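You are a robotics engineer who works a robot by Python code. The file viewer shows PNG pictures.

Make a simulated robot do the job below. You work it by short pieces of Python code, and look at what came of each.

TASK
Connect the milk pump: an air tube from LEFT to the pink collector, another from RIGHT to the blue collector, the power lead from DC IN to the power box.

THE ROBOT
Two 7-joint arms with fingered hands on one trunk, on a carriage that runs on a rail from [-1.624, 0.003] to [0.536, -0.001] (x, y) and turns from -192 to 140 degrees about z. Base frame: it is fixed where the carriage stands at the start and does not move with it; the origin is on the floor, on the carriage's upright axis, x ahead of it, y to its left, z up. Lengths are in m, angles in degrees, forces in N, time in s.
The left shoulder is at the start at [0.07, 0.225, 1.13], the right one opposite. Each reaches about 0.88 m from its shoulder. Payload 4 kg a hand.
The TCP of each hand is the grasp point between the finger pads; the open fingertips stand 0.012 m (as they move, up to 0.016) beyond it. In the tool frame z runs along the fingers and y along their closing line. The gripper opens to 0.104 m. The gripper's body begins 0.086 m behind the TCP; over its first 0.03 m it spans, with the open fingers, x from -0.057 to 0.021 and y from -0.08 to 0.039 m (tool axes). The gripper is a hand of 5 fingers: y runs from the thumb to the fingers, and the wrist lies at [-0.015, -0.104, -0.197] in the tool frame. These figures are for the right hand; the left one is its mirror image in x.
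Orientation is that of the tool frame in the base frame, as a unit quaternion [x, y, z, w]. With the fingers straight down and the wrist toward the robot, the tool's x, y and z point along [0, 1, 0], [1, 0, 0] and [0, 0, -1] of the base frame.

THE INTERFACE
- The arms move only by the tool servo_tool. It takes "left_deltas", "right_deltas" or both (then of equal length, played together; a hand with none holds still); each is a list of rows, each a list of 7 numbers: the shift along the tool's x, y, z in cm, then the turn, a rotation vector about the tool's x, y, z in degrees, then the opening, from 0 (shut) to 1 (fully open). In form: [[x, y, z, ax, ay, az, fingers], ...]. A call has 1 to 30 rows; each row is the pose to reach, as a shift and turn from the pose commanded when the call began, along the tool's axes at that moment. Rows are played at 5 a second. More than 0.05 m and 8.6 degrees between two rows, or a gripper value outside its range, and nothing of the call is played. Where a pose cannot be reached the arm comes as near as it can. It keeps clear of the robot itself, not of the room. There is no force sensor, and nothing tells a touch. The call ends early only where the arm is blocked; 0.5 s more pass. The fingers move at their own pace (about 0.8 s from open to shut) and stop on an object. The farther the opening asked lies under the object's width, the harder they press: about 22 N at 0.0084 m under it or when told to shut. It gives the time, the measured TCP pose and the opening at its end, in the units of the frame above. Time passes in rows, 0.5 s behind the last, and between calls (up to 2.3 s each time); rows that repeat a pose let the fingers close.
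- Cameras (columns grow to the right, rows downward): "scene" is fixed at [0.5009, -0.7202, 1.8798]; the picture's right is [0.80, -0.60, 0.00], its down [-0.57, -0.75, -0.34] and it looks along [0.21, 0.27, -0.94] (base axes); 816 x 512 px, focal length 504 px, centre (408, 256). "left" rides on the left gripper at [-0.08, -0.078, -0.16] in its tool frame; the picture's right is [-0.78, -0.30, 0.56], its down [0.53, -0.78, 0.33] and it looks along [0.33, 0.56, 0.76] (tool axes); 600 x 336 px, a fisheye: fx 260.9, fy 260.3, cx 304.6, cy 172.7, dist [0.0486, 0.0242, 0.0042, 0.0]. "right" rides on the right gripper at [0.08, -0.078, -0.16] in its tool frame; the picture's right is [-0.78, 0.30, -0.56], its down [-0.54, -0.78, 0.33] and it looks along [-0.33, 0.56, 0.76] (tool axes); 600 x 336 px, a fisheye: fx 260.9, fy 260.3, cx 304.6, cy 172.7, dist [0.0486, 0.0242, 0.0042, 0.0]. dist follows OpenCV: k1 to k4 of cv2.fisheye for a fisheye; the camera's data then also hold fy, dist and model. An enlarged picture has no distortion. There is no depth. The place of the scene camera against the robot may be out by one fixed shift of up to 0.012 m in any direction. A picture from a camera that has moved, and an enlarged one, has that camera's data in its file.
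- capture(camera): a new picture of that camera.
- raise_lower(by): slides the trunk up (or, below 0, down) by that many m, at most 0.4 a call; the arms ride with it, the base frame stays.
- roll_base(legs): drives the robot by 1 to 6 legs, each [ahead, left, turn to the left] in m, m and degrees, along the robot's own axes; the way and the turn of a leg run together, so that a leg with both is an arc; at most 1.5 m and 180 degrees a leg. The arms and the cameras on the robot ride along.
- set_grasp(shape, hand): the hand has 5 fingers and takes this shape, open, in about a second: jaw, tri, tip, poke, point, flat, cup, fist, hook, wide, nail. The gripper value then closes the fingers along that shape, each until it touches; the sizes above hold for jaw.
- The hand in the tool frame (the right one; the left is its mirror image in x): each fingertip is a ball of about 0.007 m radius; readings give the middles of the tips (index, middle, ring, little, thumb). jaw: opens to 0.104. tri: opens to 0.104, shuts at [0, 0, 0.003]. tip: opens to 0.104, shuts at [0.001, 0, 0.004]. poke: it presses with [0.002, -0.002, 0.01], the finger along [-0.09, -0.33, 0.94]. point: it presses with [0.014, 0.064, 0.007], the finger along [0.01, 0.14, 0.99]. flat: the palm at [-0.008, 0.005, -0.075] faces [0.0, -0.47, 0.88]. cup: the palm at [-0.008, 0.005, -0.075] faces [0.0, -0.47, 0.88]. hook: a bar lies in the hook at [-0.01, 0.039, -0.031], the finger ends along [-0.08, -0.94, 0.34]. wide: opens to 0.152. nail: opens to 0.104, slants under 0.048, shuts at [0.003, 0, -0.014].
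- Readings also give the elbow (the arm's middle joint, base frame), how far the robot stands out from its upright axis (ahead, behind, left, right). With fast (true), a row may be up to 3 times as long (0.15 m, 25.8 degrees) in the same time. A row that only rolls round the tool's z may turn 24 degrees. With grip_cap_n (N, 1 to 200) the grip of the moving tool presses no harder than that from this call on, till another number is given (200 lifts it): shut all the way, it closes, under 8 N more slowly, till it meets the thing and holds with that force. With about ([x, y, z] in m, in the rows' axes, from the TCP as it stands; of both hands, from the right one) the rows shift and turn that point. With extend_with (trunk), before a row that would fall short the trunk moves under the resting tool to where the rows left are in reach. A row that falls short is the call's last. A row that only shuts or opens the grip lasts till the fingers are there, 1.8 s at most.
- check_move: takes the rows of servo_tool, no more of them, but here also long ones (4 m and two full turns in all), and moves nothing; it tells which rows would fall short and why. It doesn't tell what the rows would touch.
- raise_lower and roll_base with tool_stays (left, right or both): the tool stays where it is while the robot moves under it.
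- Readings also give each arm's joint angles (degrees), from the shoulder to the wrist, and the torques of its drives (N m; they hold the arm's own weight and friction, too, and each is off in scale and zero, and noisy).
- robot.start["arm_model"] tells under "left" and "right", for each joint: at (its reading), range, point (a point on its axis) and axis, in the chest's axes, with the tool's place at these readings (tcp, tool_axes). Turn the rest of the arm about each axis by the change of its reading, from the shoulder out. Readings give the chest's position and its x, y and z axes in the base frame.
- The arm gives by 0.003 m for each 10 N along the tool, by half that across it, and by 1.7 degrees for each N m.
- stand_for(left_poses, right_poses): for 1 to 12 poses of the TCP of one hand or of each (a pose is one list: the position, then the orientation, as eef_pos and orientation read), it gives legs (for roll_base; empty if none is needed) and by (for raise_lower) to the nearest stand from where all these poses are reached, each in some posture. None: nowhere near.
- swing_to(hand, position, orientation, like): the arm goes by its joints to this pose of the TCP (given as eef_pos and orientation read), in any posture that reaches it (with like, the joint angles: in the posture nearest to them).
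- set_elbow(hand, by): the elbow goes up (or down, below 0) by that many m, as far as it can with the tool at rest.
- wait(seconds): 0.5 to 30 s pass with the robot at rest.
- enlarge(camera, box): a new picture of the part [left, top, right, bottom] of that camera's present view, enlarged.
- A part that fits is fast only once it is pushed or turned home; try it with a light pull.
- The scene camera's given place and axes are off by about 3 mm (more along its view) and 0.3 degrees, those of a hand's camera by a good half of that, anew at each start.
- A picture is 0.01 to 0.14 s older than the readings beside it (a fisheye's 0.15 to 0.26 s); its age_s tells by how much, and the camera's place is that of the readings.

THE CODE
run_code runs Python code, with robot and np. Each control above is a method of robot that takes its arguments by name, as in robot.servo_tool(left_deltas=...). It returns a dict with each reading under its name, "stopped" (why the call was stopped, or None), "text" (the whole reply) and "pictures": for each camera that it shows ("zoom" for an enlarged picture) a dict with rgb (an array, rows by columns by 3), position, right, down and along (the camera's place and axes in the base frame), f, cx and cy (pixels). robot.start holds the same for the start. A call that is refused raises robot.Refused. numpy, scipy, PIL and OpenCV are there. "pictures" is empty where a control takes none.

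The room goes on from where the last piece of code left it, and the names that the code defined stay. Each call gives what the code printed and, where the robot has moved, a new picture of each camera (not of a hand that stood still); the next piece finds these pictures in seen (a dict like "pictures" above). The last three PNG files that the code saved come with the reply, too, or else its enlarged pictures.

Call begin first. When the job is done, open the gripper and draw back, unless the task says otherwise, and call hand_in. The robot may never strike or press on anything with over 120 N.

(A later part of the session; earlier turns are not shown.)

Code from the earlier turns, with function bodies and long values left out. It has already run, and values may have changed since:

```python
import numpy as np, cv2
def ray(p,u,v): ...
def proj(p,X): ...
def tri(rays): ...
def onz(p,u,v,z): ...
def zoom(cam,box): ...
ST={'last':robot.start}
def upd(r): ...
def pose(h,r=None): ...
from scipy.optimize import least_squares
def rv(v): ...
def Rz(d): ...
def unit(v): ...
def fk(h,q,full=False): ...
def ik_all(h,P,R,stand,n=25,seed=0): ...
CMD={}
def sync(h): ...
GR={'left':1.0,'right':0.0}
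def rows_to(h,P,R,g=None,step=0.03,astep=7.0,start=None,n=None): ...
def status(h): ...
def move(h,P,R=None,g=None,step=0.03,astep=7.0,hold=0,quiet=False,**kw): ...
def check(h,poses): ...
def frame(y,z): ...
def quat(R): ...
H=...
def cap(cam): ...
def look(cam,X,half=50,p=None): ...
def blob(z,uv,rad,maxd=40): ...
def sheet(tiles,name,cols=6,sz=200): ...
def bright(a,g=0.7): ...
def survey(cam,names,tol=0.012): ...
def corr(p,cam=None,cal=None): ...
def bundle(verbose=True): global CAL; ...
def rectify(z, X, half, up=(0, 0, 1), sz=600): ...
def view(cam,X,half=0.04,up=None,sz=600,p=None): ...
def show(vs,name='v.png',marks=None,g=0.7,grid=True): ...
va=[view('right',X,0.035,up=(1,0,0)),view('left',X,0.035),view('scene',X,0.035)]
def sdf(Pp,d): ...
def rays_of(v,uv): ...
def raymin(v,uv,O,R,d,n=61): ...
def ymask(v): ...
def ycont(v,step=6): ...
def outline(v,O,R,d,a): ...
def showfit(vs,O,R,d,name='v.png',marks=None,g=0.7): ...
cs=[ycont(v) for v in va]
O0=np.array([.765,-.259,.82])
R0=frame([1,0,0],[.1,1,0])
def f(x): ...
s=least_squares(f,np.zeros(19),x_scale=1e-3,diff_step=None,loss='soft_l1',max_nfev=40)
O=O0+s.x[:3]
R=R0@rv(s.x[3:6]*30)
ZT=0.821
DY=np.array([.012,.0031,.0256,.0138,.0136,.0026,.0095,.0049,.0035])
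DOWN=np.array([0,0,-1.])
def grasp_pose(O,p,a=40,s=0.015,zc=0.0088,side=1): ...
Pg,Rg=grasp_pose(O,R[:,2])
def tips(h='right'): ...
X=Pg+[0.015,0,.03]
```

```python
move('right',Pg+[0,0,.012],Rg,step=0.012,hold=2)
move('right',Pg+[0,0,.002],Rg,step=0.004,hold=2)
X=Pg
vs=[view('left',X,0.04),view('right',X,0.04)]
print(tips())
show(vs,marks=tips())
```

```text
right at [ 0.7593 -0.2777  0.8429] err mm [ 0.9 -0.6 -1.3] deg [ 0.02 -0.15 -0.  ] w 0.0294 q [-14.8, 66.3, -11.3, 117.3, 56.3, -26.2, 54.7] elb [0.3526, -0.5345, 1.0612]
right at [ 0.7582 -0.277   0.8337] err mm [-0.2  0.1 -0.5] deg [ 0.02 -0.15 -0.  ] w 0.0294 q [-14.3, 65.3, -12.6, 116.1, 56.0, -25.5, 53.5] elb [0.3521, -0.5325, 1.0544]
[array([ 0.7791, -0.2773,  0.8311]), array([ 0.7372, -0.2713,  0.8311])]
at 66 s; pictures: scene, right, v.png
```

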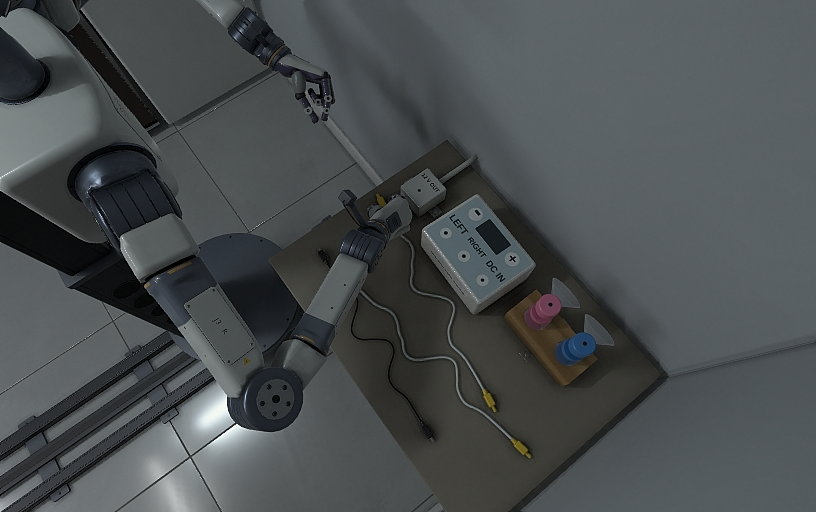

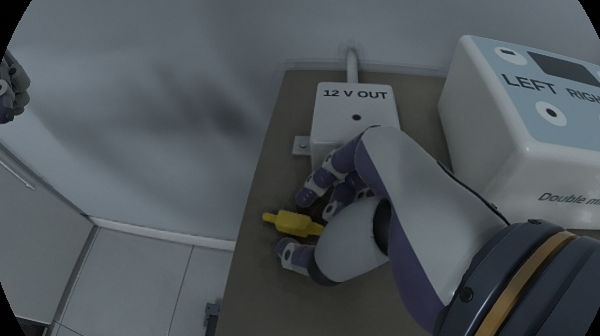

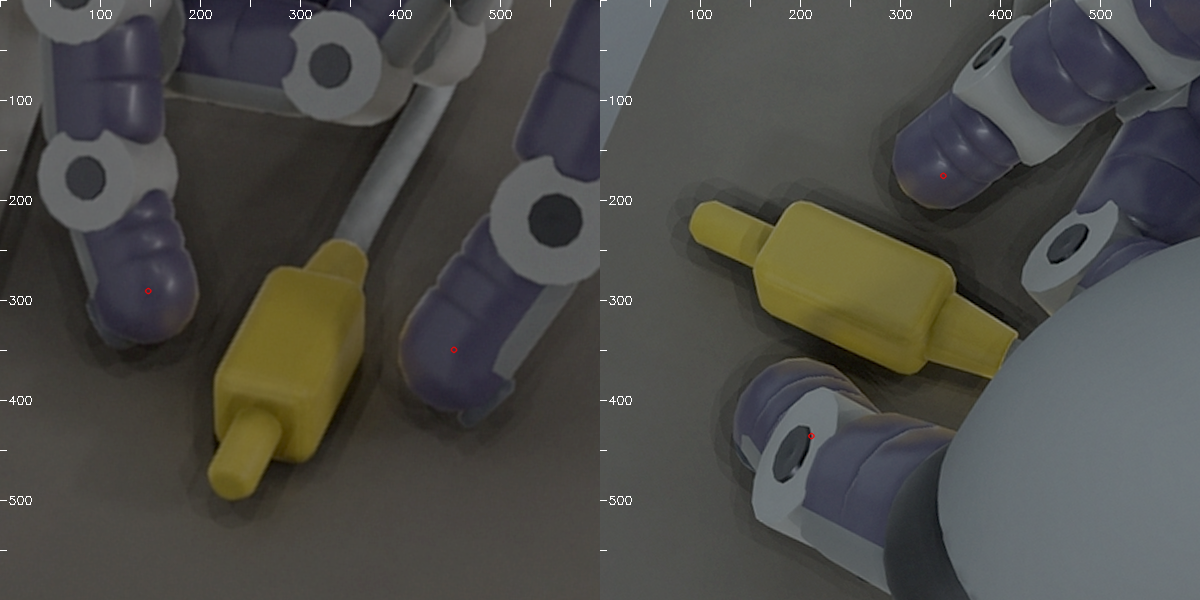

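```python
def grip(h,gs):
    r=upd(robot.servo_tool(**{h+'_deltas':[[0,0,0,0,0,0,float(g)] for g in gs]}));GR[h]=gs[-1]
    print('w',r[h+'_width'],r[h+'_fingertips'][0],r[h+'_fingertips'][4],r[h+'_eef_pos']);return r
move('right',Pg+[0.0005,0,.0003],Rg,step=0.004,hold=1)
grip('right',[.2,.15,.11,.06,0,0])
vs=[view('left',X,0.04),view('right',X,0.04)]
print(tips())
show(vs,marks=tips())
```

```text
right at [ 0.7592 -0.2773  0.8319] err mm [ 0.3 -0.2 -0.6] deg [ 0.02 -0.15 -0.  ] w 0.0294 q [-14.3, 65.2, -12.7, 115.9, 56.1, -25.4, 53.4] elb [0.3524, -0.5323, 1.0515]
w 0.016 [0.0005, 0.0118, 0.0019] [0.0011, -0.011, 0.0009] [0.7593, -0.2774, 0.8319]
[array([ 0.7712, -0.278 ,  0.8308]), array([ 0.7487, -0.274 ,  0.8319])]
at 69 s; pictures: scene, right, v.png
```

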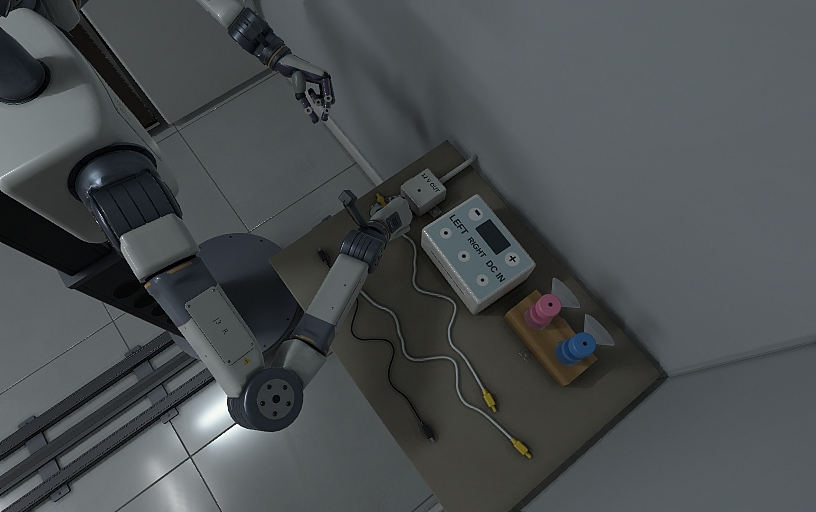

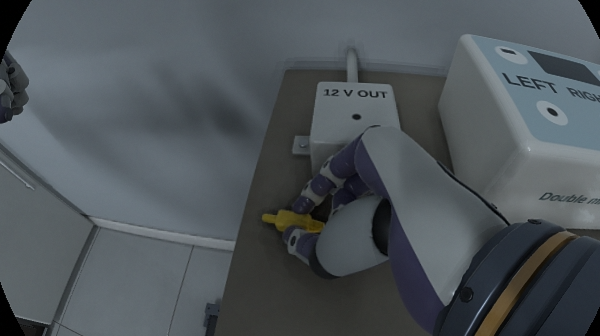

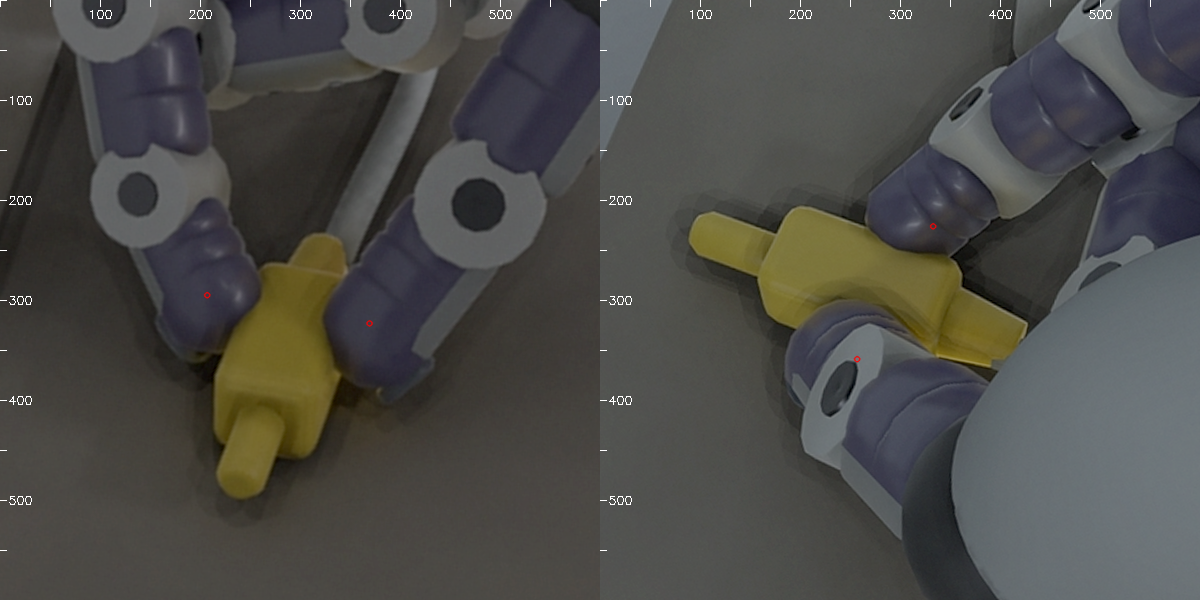

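```python
grip('right',[.1,.19,.19])
move('right',Pg+[0.0005,0.001,-.0022],Rg,step=0.004,hold=1)
grip('right',[.15,.11,.06,0,0])
move('right',Pg+[0,0,.03],Rg,step=0.008,hold=2)
X=pose('right')[0]
vs=[view('left',X,0.04),view('right',X,0.04)]
print(tips(),ST['last']['right_fingertips'])
show(vs,marks=tips())
```

```text
w 0.0184 [0.0007, 0.0142, 0.0029] [0.0004, -0.013, 0.0027] [0.7593, -0.2772, 0.832]
right at [ 0.7616 -0.2767  0.8329] err mm [ 2.7 -0.6  2.9] deg [-0.09 -0.25  0.05] w 0.0162 q [-13.8, 64.9, -13.1, 115.6, 56.0, -25.5, 53.2] elb [0.3527, -0.5302, 1.0504]
w 0.0148 [0.0012, 0.0107, 0.0025] [0.0012, -0.0125, 0.0025] [0.7603, -0.276, 0.8308]
right at [ 0.7585 -0.276   0.861 ] err mm [ 0.1  1.1 -1.2] deg [-0.07 -0.04 -0.05] w 0.0131 q [-15.7, 67.9, -8.9, 119.4, 56.6, -27.6, 56.7] elb [0.3517, -0.543, 1.0702]
[array([ 0.7695, -0.2755,  0.8599]), array([ 0.7465, -0.2718,  0.86  ])] [[0.0012, 0.0107, 0.0025], [-0.008, -0.0019, -0.0589], [-0.0248, -0.004, -0.0662], [-0.0364, -0.0061, -0.0707], [0.0008, -0.0126, 0.002]]
at 74 s; pictures: scene, right, v.png
```

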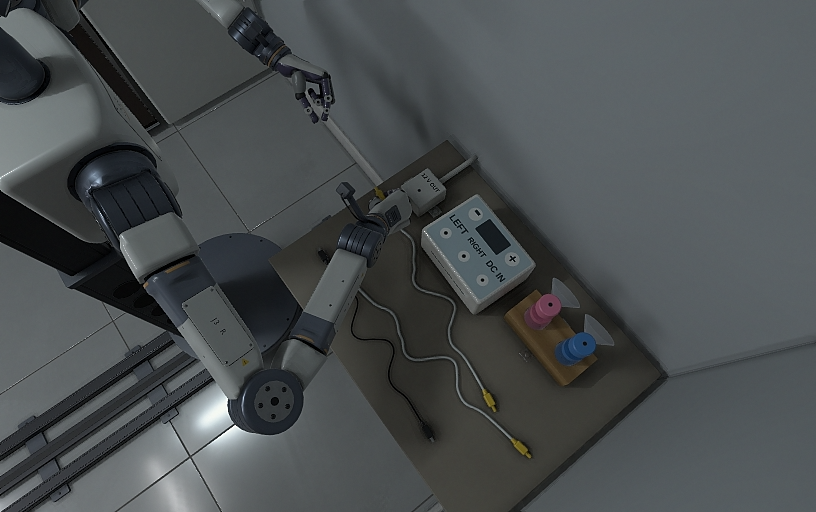

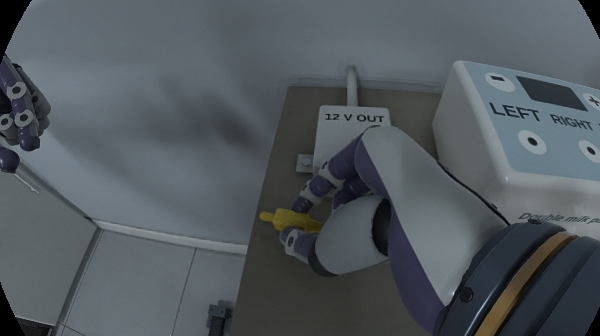

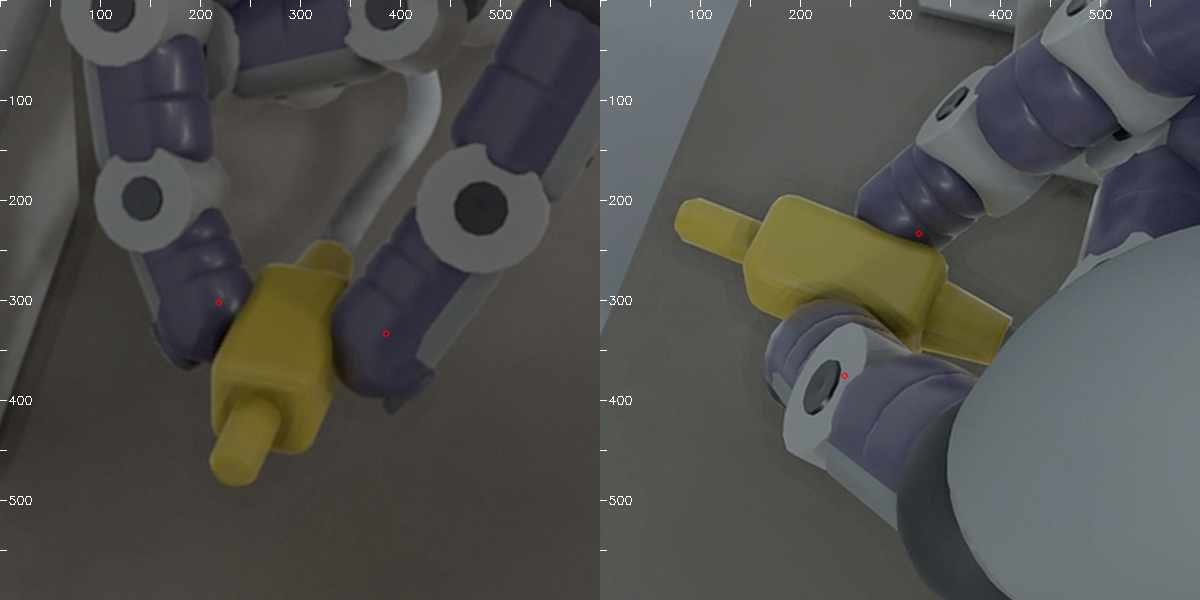

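```python
def ins_R(pt,psi):
    # tool orientation that makes tool-frame axis pt point down, tool y at azimuth psi
    A=frame([0,1,0],pt);B=frame([np.cos(np.radians(psi)),np.sin(np.radians(psi)),0],DOWN)
    return B@A.T
pt=np.array([np.sin(np.radians(50)),0,np.cos(np.radians(50))])
Ri=ins_R(pt,55);print(Ri)
move('right',[0.735,-0.31,0.92],Rg,step=0.02)
check('right',[([0.72,-0.40,0.97],Ri),(H['LEFT']+[0,0,.04],Ri),(H['LEFT']+[0,0,.015],Ri)])
move('right',[0.73,-0.41,0.975],Ri,step=0.02,astep=5,hold=2)
X=pose('right')[0]
vs=[view('left',X,0.04),view('right',X,0.04),view('left',X,0.15)]
show(vs,marks=tips())
```

```text
[[-0.5265  0.5736  0.6275]
 [ 0.3687  0.8192 -0.4394]
 [-0.766   0.     -0.6428]]
right at [ 0.736  -0.309   0.9196] err mm [ 1.   1.  -0.4] deg [ 0.02 -0.15 -0.  ] w 0.0131 q [-47.7, 75.1, 26.5, 125.0, 71.9, -25.9, 50.3] elb [0.3232, -0.5559, 1.1342]
every row is in reach
right fingertips at the last pose, as now bent (base frame): [[0.809, -0.438, 0.931], [0.767, -0.425, 0.977], [0.77, -0.43, 0.995], [0.773, -0.434, 1.006], [0.794, -0.457, 0.931]]
right at [ 0.7312 -0.4095  0.9744] err mm [ 1.2  0.5 -0.6] deg [-0.33 -0.29 -0.04] w 0.0146 q [-49.6, 58.8, 41.9, 137.4, 48.6, -39.7, -41.0] elb [0.2542, -0.5228, 1.0847]
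at 81 s; pictures: scene, right, v.png
```

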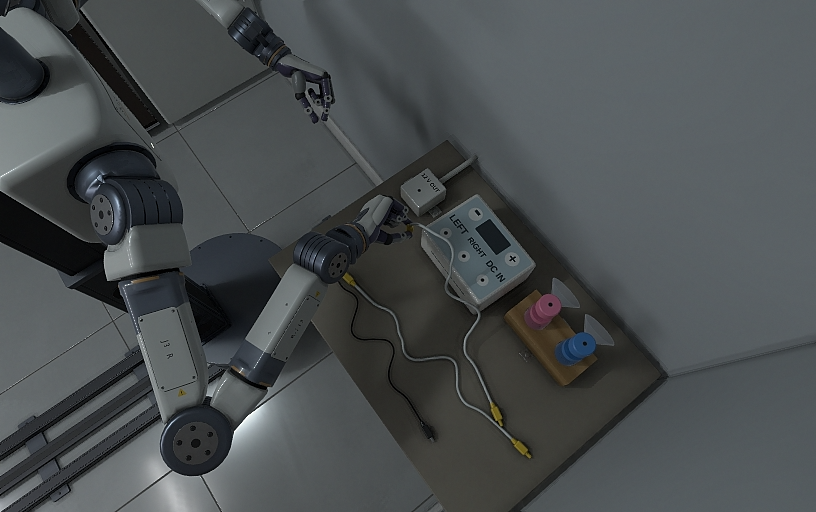

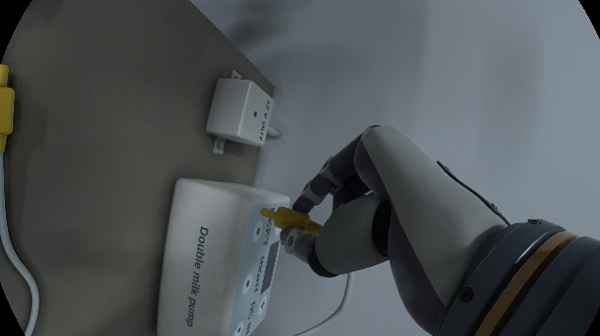

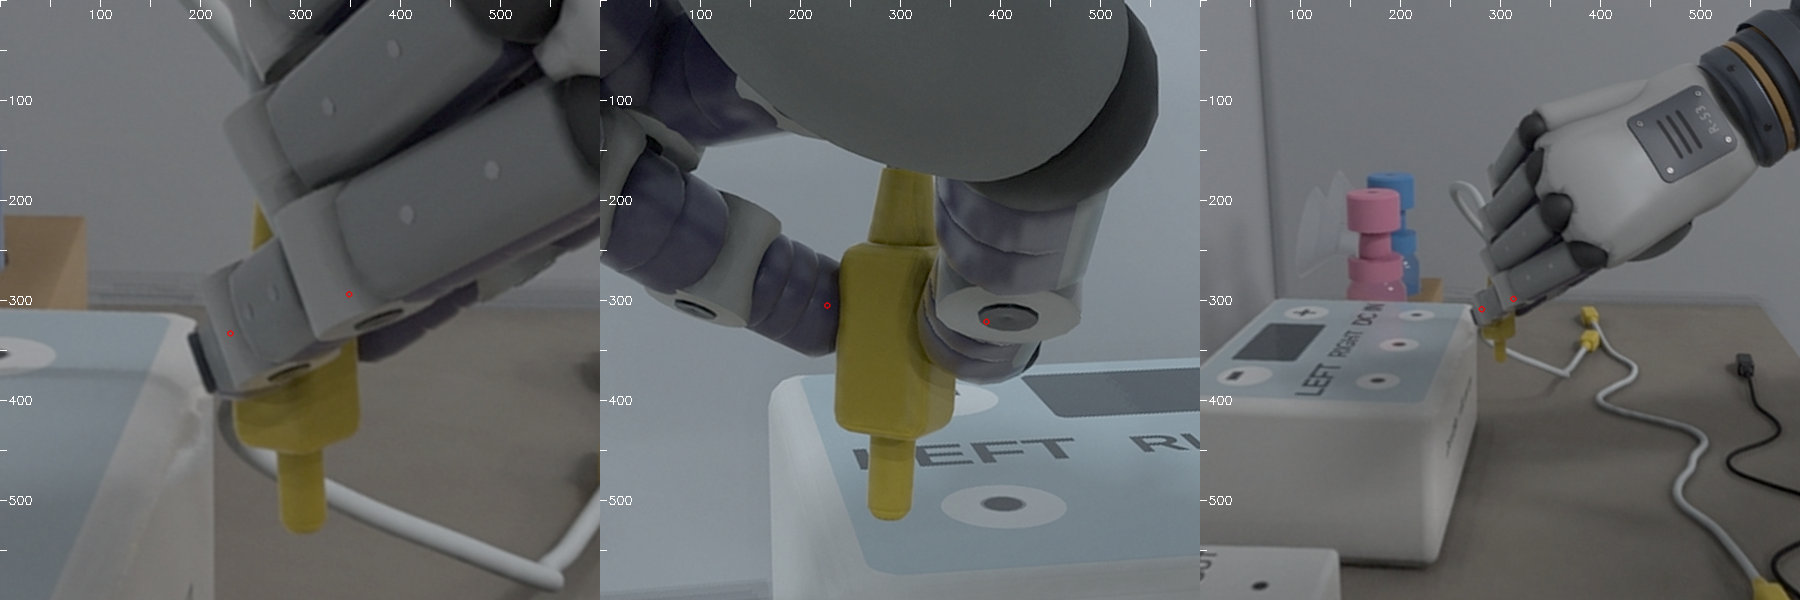

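```python
def fitplug(vs,cs,O0,R0,d,prior=(0.01,20,8),shift=None):
    def f(x):
        O=O0+x[:3];R=R0@rv(x[3:6]*30)
        out=[raymin(v,c,O,R,d)/1.2e-4 for v,c in zip(vs,cs) if len(c)]
        return np.r_[np.concatenate(out),x[:3]/prior[0],x[3:5]*30/np.radians(prior[1]),x[5]*30/np.radians(prior[2])]
    s=least_squares(f,np.zeros(6),x_scale=1e-3,loss='soft_l1',f_scale=3,max_nfev=25)
    s=least_squares(f,s.x,x_scale=1e-3,loss='cauchy',f_scale=1,max_nfev=40)
    return O0+s.x[:3],R0@rv(s.x[3:6]*30),float(np.mean(abs(s.fun)<2))
def guess():
    P,R=pose('right');return P+R@INH[0],R@INH[1]
def setinh(O,Rp):
    global INH
    P,R=pose('right');INH=(R.T@(O-P),R.T@Rp)
def tilt(Rp): return np.degrees(np.arcsin(Rp[:2,2])).round(1)
INH=(np.array([0,0,.0025])+pt*0.015,frame([0,1,0],pt))
O0,R0=guess();cs=[ycont(v,4) for v in vs[:2]]
cs[0]=cs[0][cs[0][:,1]>395]
O,Rp,q=fitplug(vs[:2],cs,O0,R0,DY);setinh(O,Rp);print(INH,q,'tilt',tilt(Rp))
showfit(vs[:2],O,Rp,DY,'a.png')
def place(tip,psi=None,R=None,**kw):
    R=R if R is not None else (ins_R(INH[1][:,2],psi) if psi is not None else CMD['right'][1])
    P=np.array(tip)-R@(INH[0]+INH[1][:,2]*DD[0])
    return move('right',P,R,**kw)
DD=DY
place(H['LEFT']+[0,0,.03],55,step=0.015,hold=1)
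place(H['LEFT']+[0,0,.008],step=0.008,hold=2)
X=H['LEFT']+[0,0,.016]
vs=[view('left',X,0.03),view('right',X,0.03),view('scene',X,0.03)]
show(vs,marks=[H['LEFT']])
```

```text
(array([0.0155, 0.001 , 0.0121]), array([[ 0.569 ,  0.0408,  0.8213],
       [-0.1113,  0.9934,  0.0277],
       [-0.8147, -0.1072,  0.5698]])) 0.5833333333333334 tilt [-3.1  4. ]
right at [ 0.7998 -0.4457  0.9804] err mm [-0.  -0.1  0.6] deg [-0.03 -0.1  -0.23] w 0.0146 q [-39.6, 69.6, 31.4, 125.2, 44.3, -33.1, -37.4] elb [0.3119, -0.5495, 1.1055]
right at [ 0.7998 -0.4471  0.9587] err mm [-0.  -1.5  0.9] deg [-0.17 -0.22 -0.29] w 0.0151 q [-37.9, 68.6, 26.6, 123.9, 40.4, -30.8, -36.2] elb [0.3133, -0.5472, 1.0988]
at 85 s; pictures: scene, right, a.png, v.png
```

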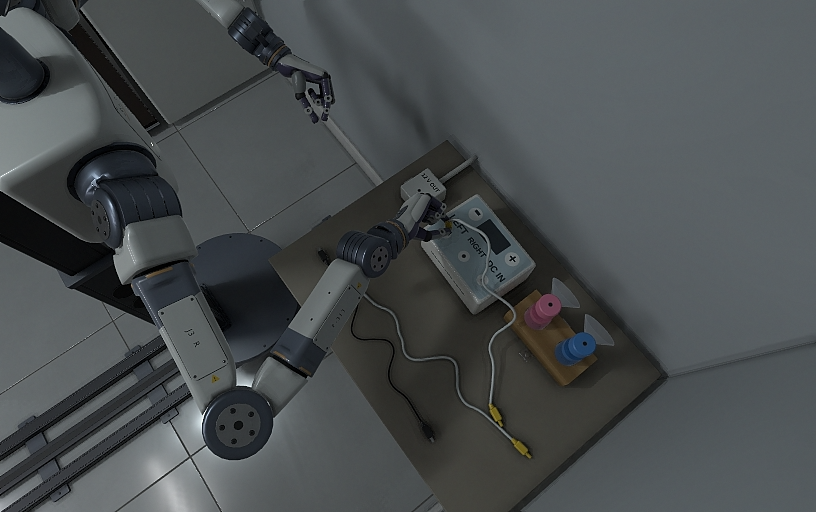

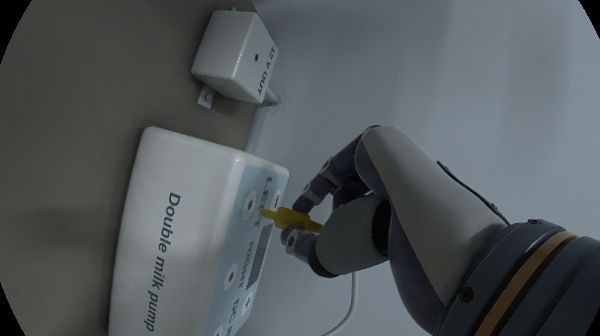

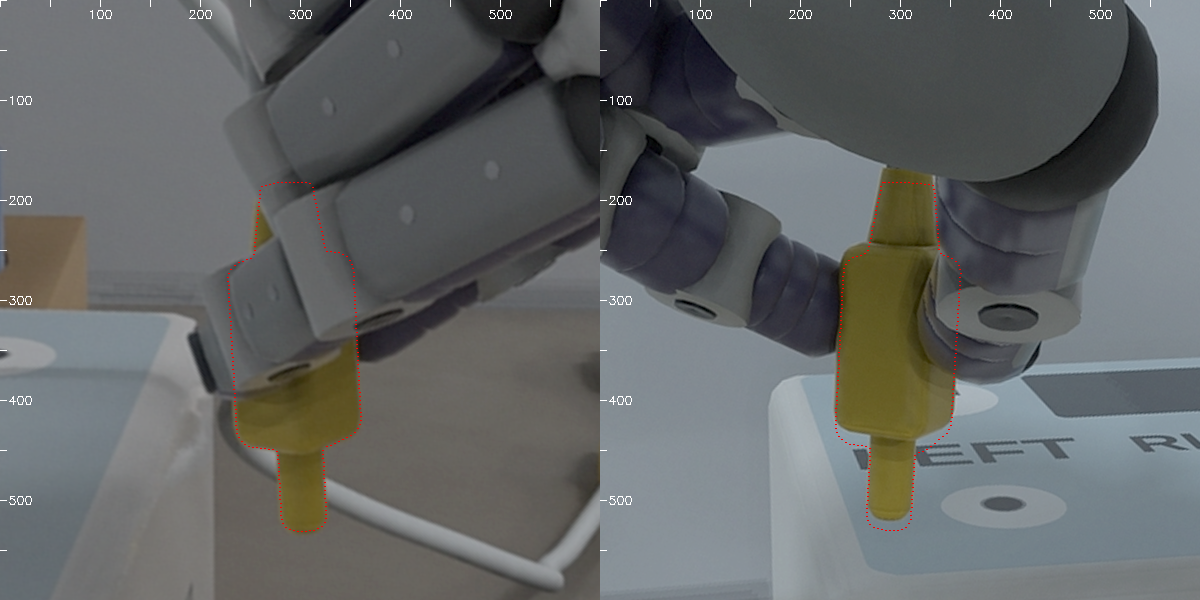

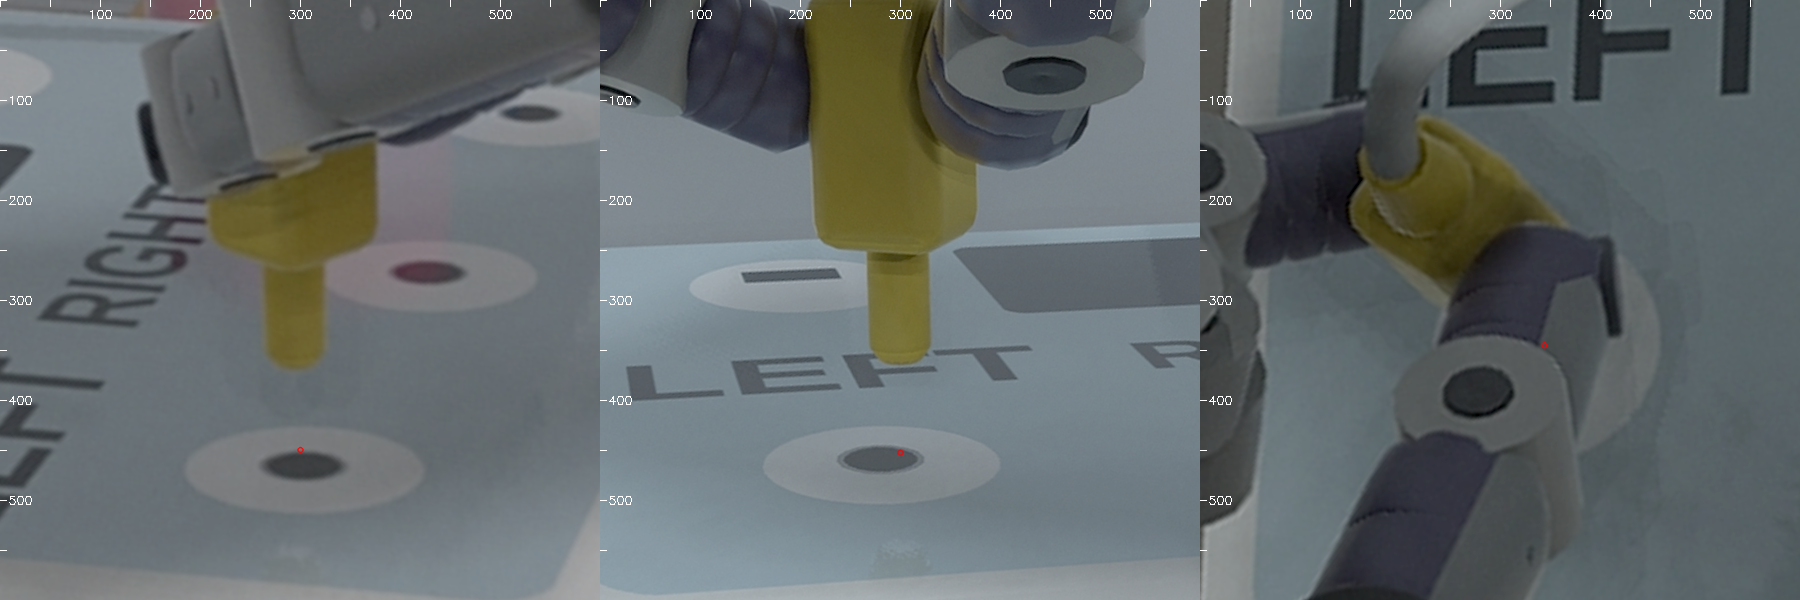

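```python
def holepx(v,Hh,maxd=35):
    g=cv2.GaussianBlur(v['rgb'].astype(float).mean(2),(0,0),1.5)
    sc=v['f']/((Hh-v['position'])@v['along']);u0,v0=proj(v,Hh);a=0.0037*sc;b=max(a*abs(v['along'][2]),4)
    Y,X=np.mgrid[-int(b*2.2)-3:int(b*2.2)+4,-int(a*1.9):int(a*1.9)+1];r=np.hypot(X/a,Y/b)
    k=(r<0.9)/float((r<0.9).sum())-((r>1.3)&(r<1.8))/float(((r>1.3)&(r<1.8)).sum())
    s=cv2.filter2D(g,-1,k);Y,X=np.mgrid[:g.shape[0],:g.shape[1]]
    i=np.argmin(np.where(np.hypot(X-u0,Y-v0)<maxd,s,1e9));vv,uu=divmod(i,g.shape[1])
    r=np.hypot((X-uu)/a,(Y-vv)/b);lo=np.median(g[r<.7]);hi=np.median(g[(r>1.3)&(r<1.8)])
    w=np.clip((hi-g)/(hi-lo),0,1)*(r<1.45);w=np.where(w>.3,w,0)
    return np.array([(w*X).sum(),(w*Y).sum()])/w.sum()
def anchor(v,Hh,uv):
    o,d=ray(v,*uv);e=Hh-o;w=dict(v);w['position']=o+(e-(e@d)*d);return w
def measure(k,vs=None,hp=None,cams=('left','right'),dz=0.016,cont=None):
    Hh=H[k]
    vs=vs or [view(c,Hh+[0,0,dz],0.03) for c in cams]
    hp=hp or [holepx(v,Hh) for v in vs]
    ws=[anchor(v,Hh,u) for v,u in zip(vs,hp)]
    O0,R0=guess();cs=[]
    for w,v in zip(ws,vs):
        c=(cont or ycont)(w,4)
        if len(c):
            c=c[(c[:,1]>3)&(c[:,1]<596)]
            if w['cam']=='left': c=c[c[:,1]>proj(v,O0-R0[:,2]*0.005)[1]]
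        cs.append(c)
    O,Rp,q=fitplug(ws,cs,O0,R0,DD)
    tip=O+Rp[:,2]*DD[0];print(k,'tip-hole mm',((tip-Hh)*1000).round(2),'tilt',tilt(Rp),'inl',round(q,2),'hp',np.round(hp,1).tolist())
    showfit(ws,O,Rp,DD,marks=[Hh])
    return tip-Hh,O,Rp
e,O,Rp=measure('LEFT',vs[:2])
```

```text
LEFT tip-hole mm [ 1.28 -2.33 10.45] tilt [-0.5 -1.3] inl 0.78 hp [[303.3, 465.6], [280.3, 458.7]]
at 85 s; pictures: v.png
```

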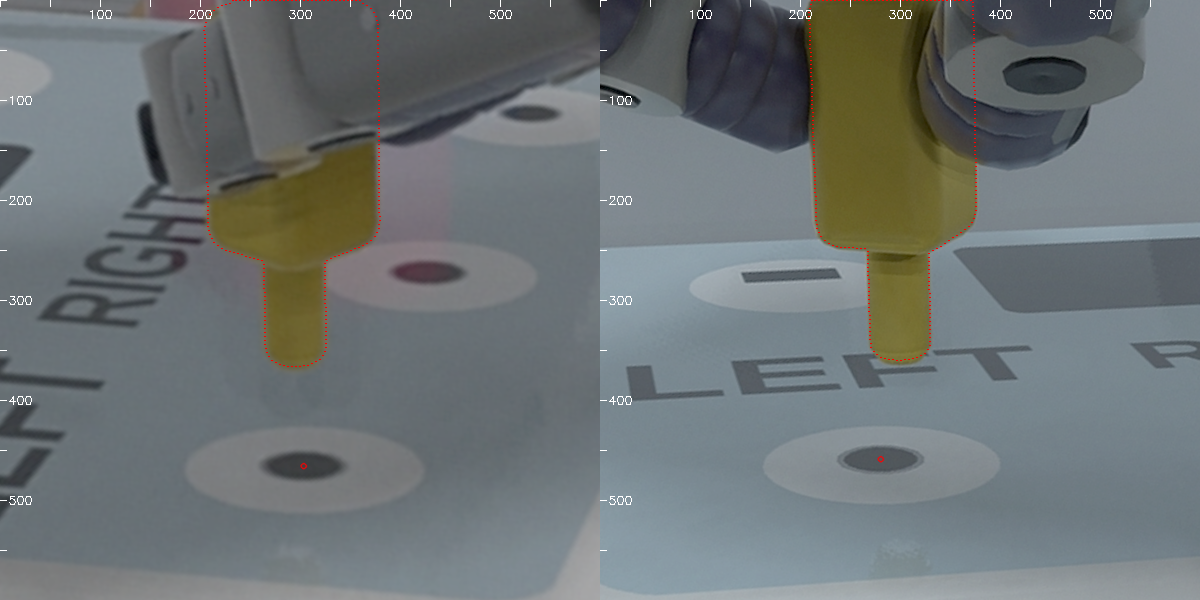

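```python
def nudge(d,rot=None,about=None,**kw):
    P,R=CMD['right'];P=P+np.array(d)
    if rot is not None:
        Q=rv(rot);c=R@(INH[0]+INH[1][:,2]*DD[0]);P=P+c-Q@c;R=Q@R
    kw.setdefault('step',0.003);kw.setdefault('hold',2)
    return move('right',P,R,**kw)
def upright(Rp,k=1): return k*np.cross(Rp[:,2],DOWN)
nudge(-e+[0,0,.004],upright(Rp,.7))
e,O,Rp=measure('LEFT')
```

```text
right at [ 0.7978 -0.4448  0.9515] err mm [-0.6 -1.1  0.2] deg [-0.5  -0.15 -0.22] w 0.0151 q [-37.5, 67.6, 25.3, 123.8, 39.2, -29.8, -36.1] elb [0.3117, -0.5456, 1.0931]
LEFT tip-hole mm [-0.39 -0.4   3.37] tilt [-1.  -0.5] inl 0.73 hp [[304.3, 465.7], [275.7, 454.9]]
at 86 s; pictures: scene, right, v.png
```

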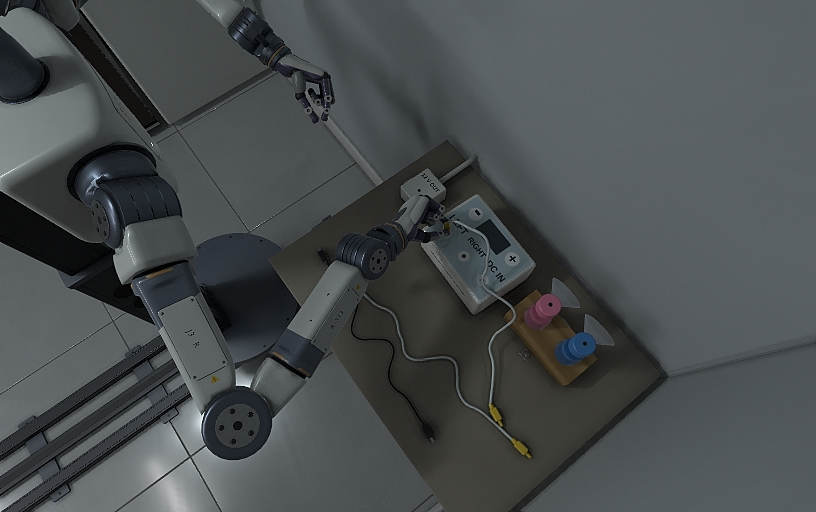

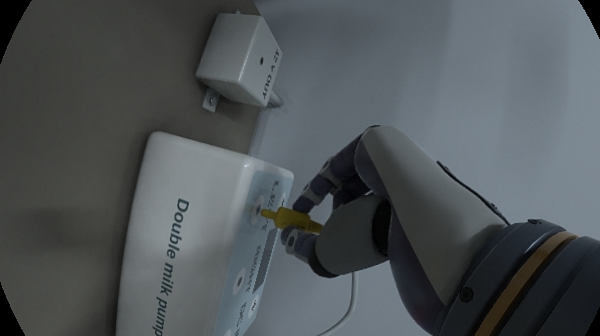

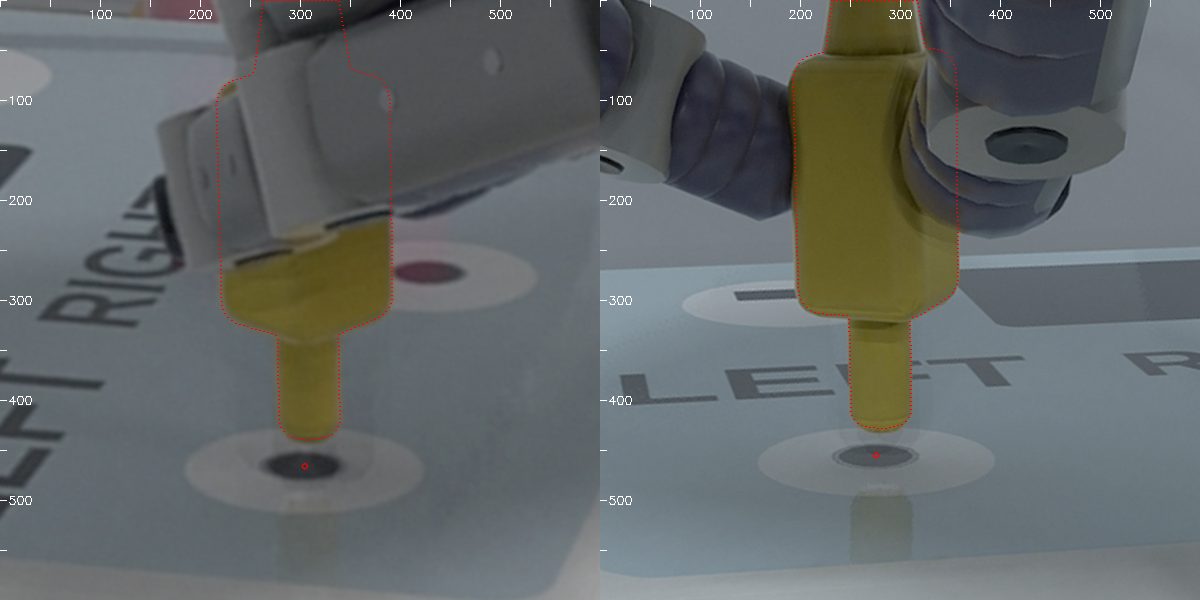

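```python
def peek(k,cams=('left','right'),dz=0.014,half=0.03):
    vs=[view(c,H[k]+[0,0,dz],half) for c in cams];show(vs);print(ST['last']['right_joint torques'],ST['last']['right_fingertips'][0],ST['last']['right_fingertips'][4]);return vs
print(ST['last']['right_joint torques'])
nudge([0.0004,0.0004,-0.002],step=0.002,hold=1)
nudge([0,0,-0.006],step=0.0015)
vs=peek('LEFT')
```

```text
[3.93, 10.29, 6.93, 3.12, -0.16, 0.91, -0.01]
right at [ 0.7978 -0.4441  0.9486] err mm [-1.  -0.8 -0.7] deg [-0.19 -0.51 -0.26] w 0.0151 q [-37.1, 67.3, 24.6, 123.5, 38.9, -29.3, -35.8] elb [0.3113, -0.5452, 1.0929]
right at [ 0.7993 -0.4438  0.9438] err mm [ 0.5 -0.5  0.5] deg [-0.05 -0.56 -0.06] w 0.0135 q [-36.3, 67.0, 23.2, 123.1, 38.0, -28.7, -35.6] elb [0.3106, -0.5445, 1.089]
[2.71, 9.48, 5.4, 2.01, -0.22, 0.03, 0.06] [0.0041, 0.0122, 0.0037] [0.0013, -0.0101, 0.0009]
at 89 s; pictures: scene, right, v.png
```

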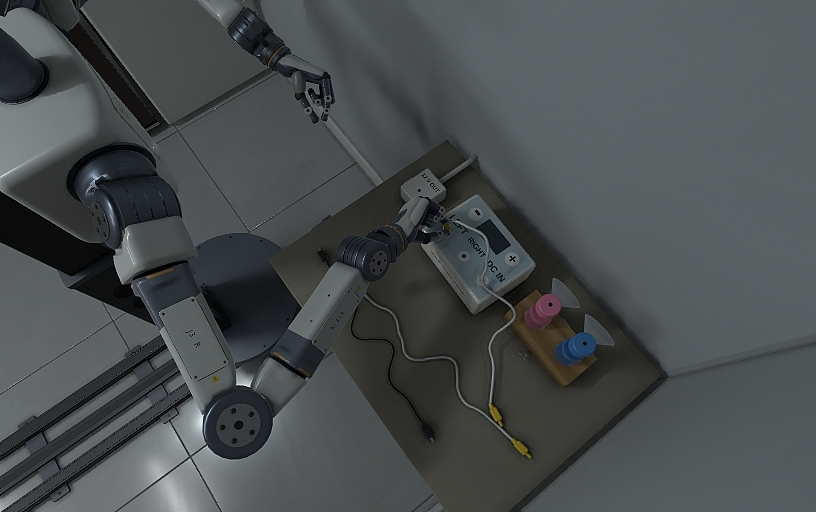

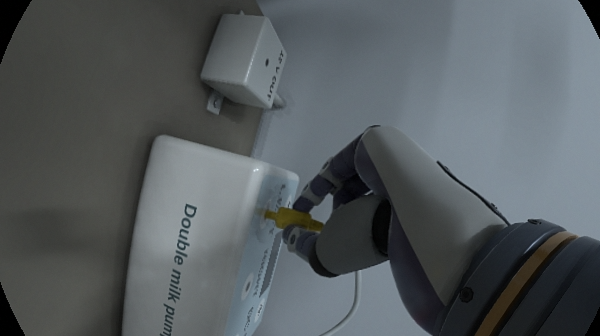

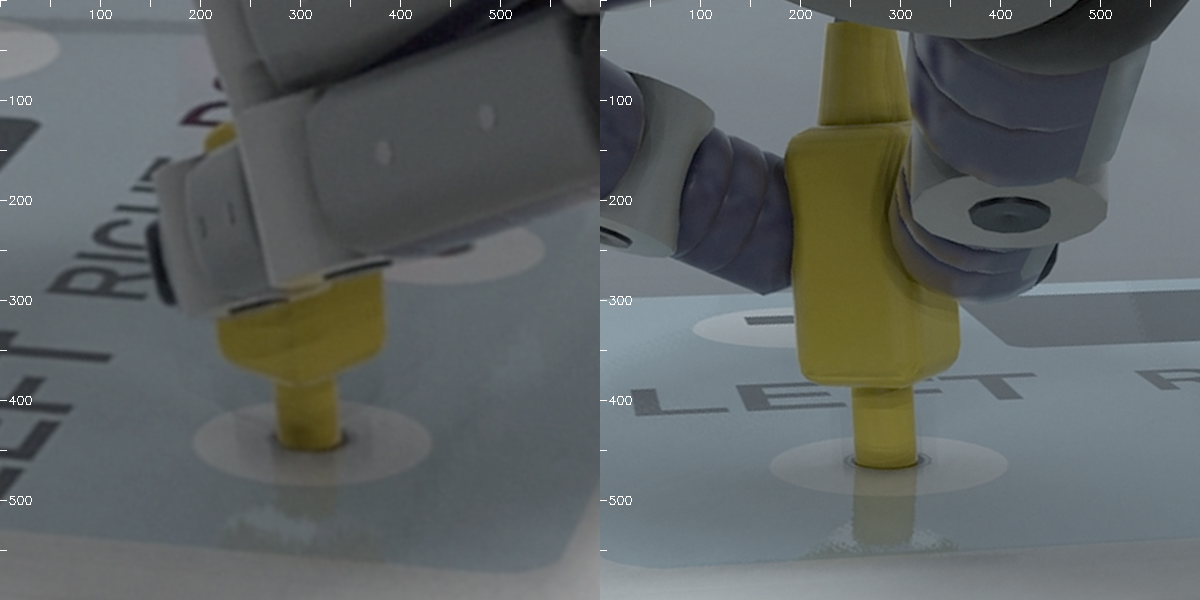

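```python
nudge([0,0,-0.005],step=0.0015)
v1=peek('LEFT')
nudge([0,0,-0.004],step=0.0015)
v2=peek('LEFT')
show([v1[1]]+v2)
```

```text
right at [ 0.7984 -0.4427  0.9409] err mm [-0.4  0.6  2.6] deg [-0.05 -0.56 -0.06] w 0.0132 q [-36.0, 66.7, 22.5, 122.8, 37.4, -28.4, -35.7] elb [0.3101, -0.542, 1.0867]
[1.95, 9.01, 5.15, 2.6, 0.12, 0.34, 0.11] [0.001, 0.0119, 0.0029] [0.0, -0.0101, 0.001]
right at [ 0.7988 -0.4427  0.94  ] err mm [0.  0.6 5.7] deg [-0.3  -1.02 -0.11] w 0.0131 q [-35.5, 66.4, 21.8, 122.6, 36.8, -28.0, -35.6] elb [0.3102, -0.5392, 1.0857]
[0.02, 8.25, 2.91, 1.6, 0.44, -0.31, 0.28] [0.001, 0.0119, 0.0029] [-0.0003, -0.01, 0.0007]
at 92 s; pictures: scene, right, v.png
```

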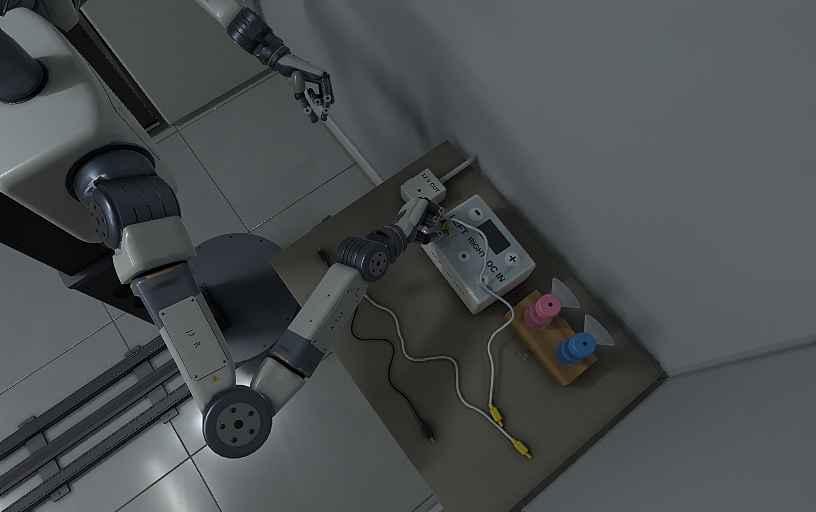

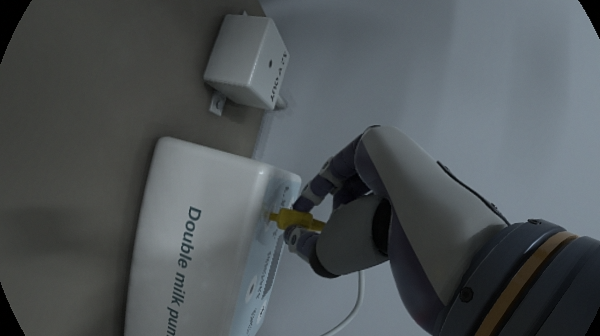

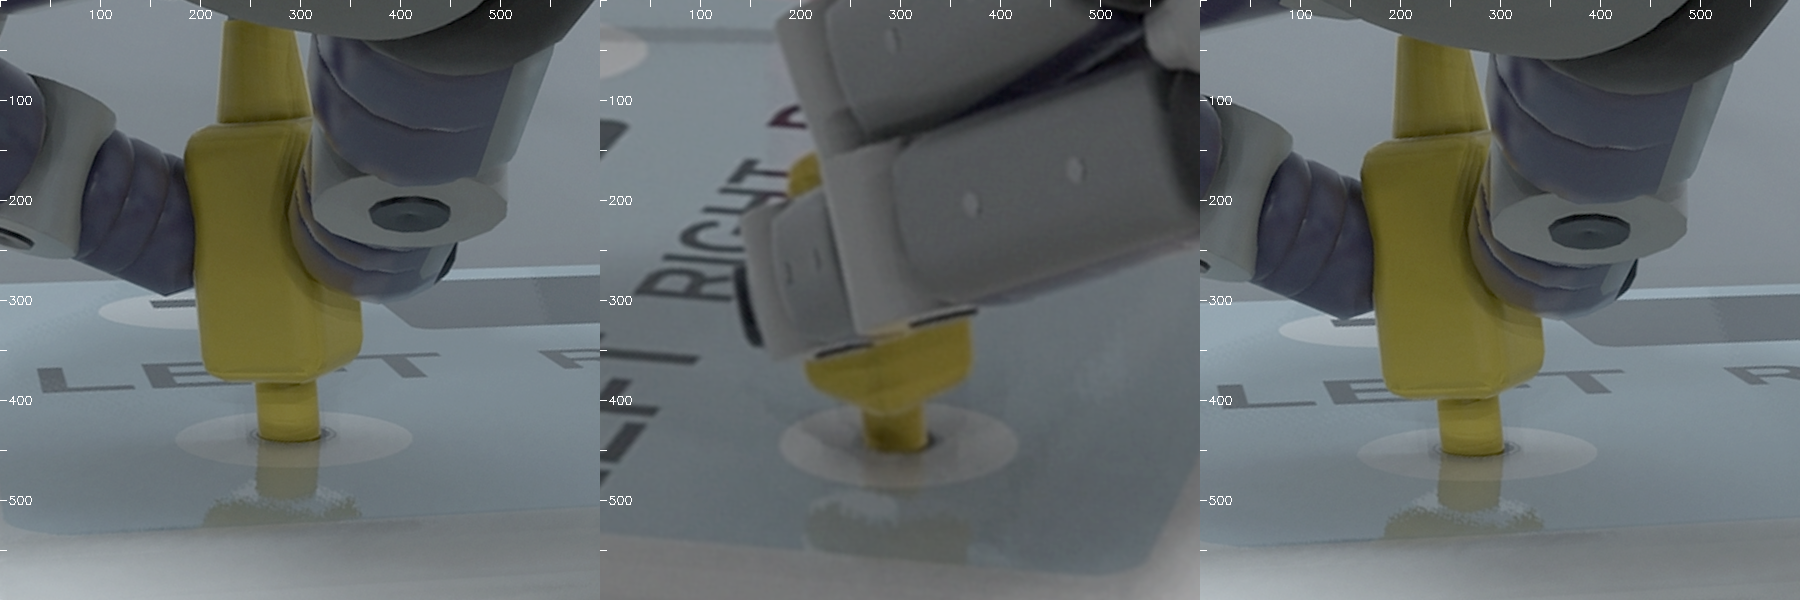

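```python
def ringpx(v,Hh,R_=0.012):
    # centre of the white ring from its left and right extremes
    g=cv2.GaussianBlur(v['rgb'].astype(float)[...,0]-0.0,(0,0),1.5)
    sc=v['f']/((Hh-v['position'])@v['along']);u0,v0=proj(v,Hh);a=R_*sc;b=a*abs(v['along'][2])
    th=np.radians(np.r_[np.arange(-35,75,4),np.arange(106,216,4)]);best=None
    from scipy.ndimage import map_coordinates as mc
    for du in np.arange(-35,36,1.):
        dv=np.arange(-35,36,1.)[:,None]
        i=mc(g,[v0+dv+(b-2.5)*np.sin(th),u0+du+0*dv+(a-2.5)*np.cos(th)],order=1);o=mc(g,[v0+dv+(b+2.5)*np.sin(th),u0+du+0*dv+(a+2.5)*np.cos(th)],order=1)
        s=np.clip(i-o,-8,8).mean(1);j=s.argmax()
        if best is None or s[j]>best[0]: best=(s[j],u0+du,v0+dv[j,0])
    return np.array(best[1:])
hp=[ringpx(v,H['LEFT']) for v in v2]
e,O,Rp=measure('LEFT',v2,hp)
print('body mid offset',((O-Rp[:,2]*0.015-H['LEFT'])*1000).round(2))
```

```text
LEFT tip-hole mm [ 0.06 -0.16 -5.05] tilt [-2.2 -4.8] inl 0.53 hp [[298.0, 445.9], [276.0, 459.0]]
body mid offset [ 1.1   2.08 21.84]
at 92 s; pictures: v.png
```

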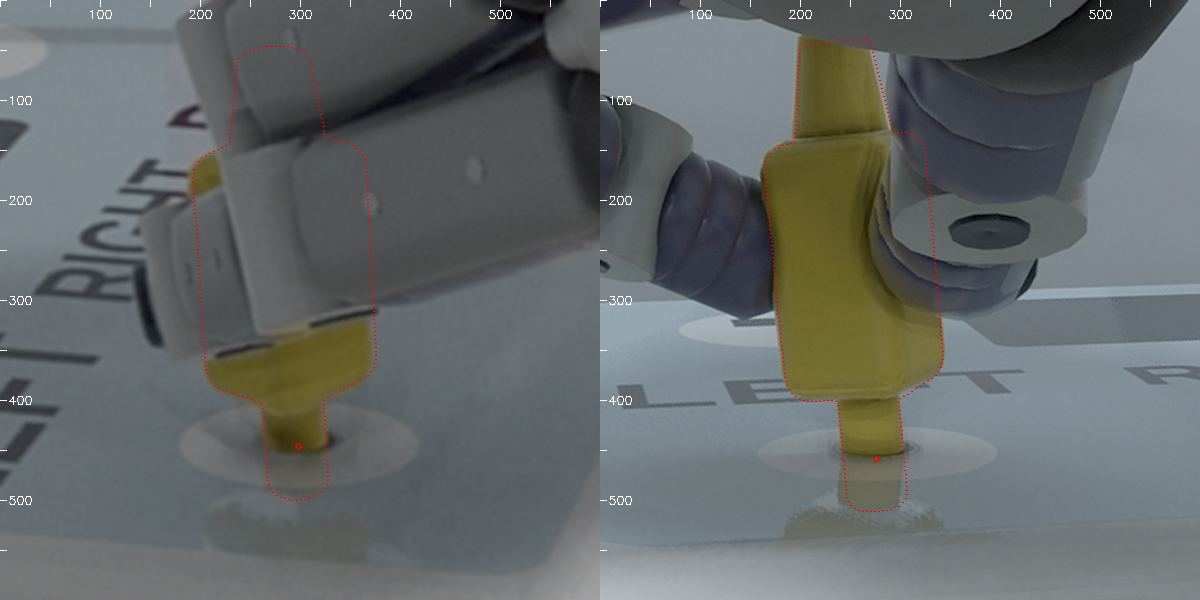

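```python
nudge([-0.0012,-0.0022,0],step=0.001)
v1=peek('LEFT')
nudge([-0.0003,-0.0005,-0.0025],step=0.001)
v2=peek('LEFT')
show([v1[1]]+v2)
```

```text
right at [ 0.7979 -0.4444  0.9386] err mm [0.3 1.1 4.3] deg [-0.25 -0.87 -0.09] w 0.0132 q [-36.4, 66.4, 22.5, 122.6, 37.2, -27.6, -36.0] elb [0.3064, -0.5404, 1.0874]
[0.37, 8.14, 2.78, 0.88, 0.36, -0.5, 0.28] [0.001, 0.0119, 0.0029] [0.001, -0.0106, 0.0017]
right at [ 0.7964 -0.4447  0.9364] err mm [-0.9  1.3  4.6] deg [-0.21 -0.72  0.17] w 0.0132 q [-36.5, 66.2, 22.3, 122.3, 37.1, -27.2, -36.2] elb [0.3064, -0.5404, 1.0874]
[0.49, 8.34, 3.37, 1.07, 0.29, -0.35, 0.18] [0.001, 0.0119, 0.0029] [0.0016, -0.0116, 0.0016]
at 94 s; pictures: scene, right, v.png
```

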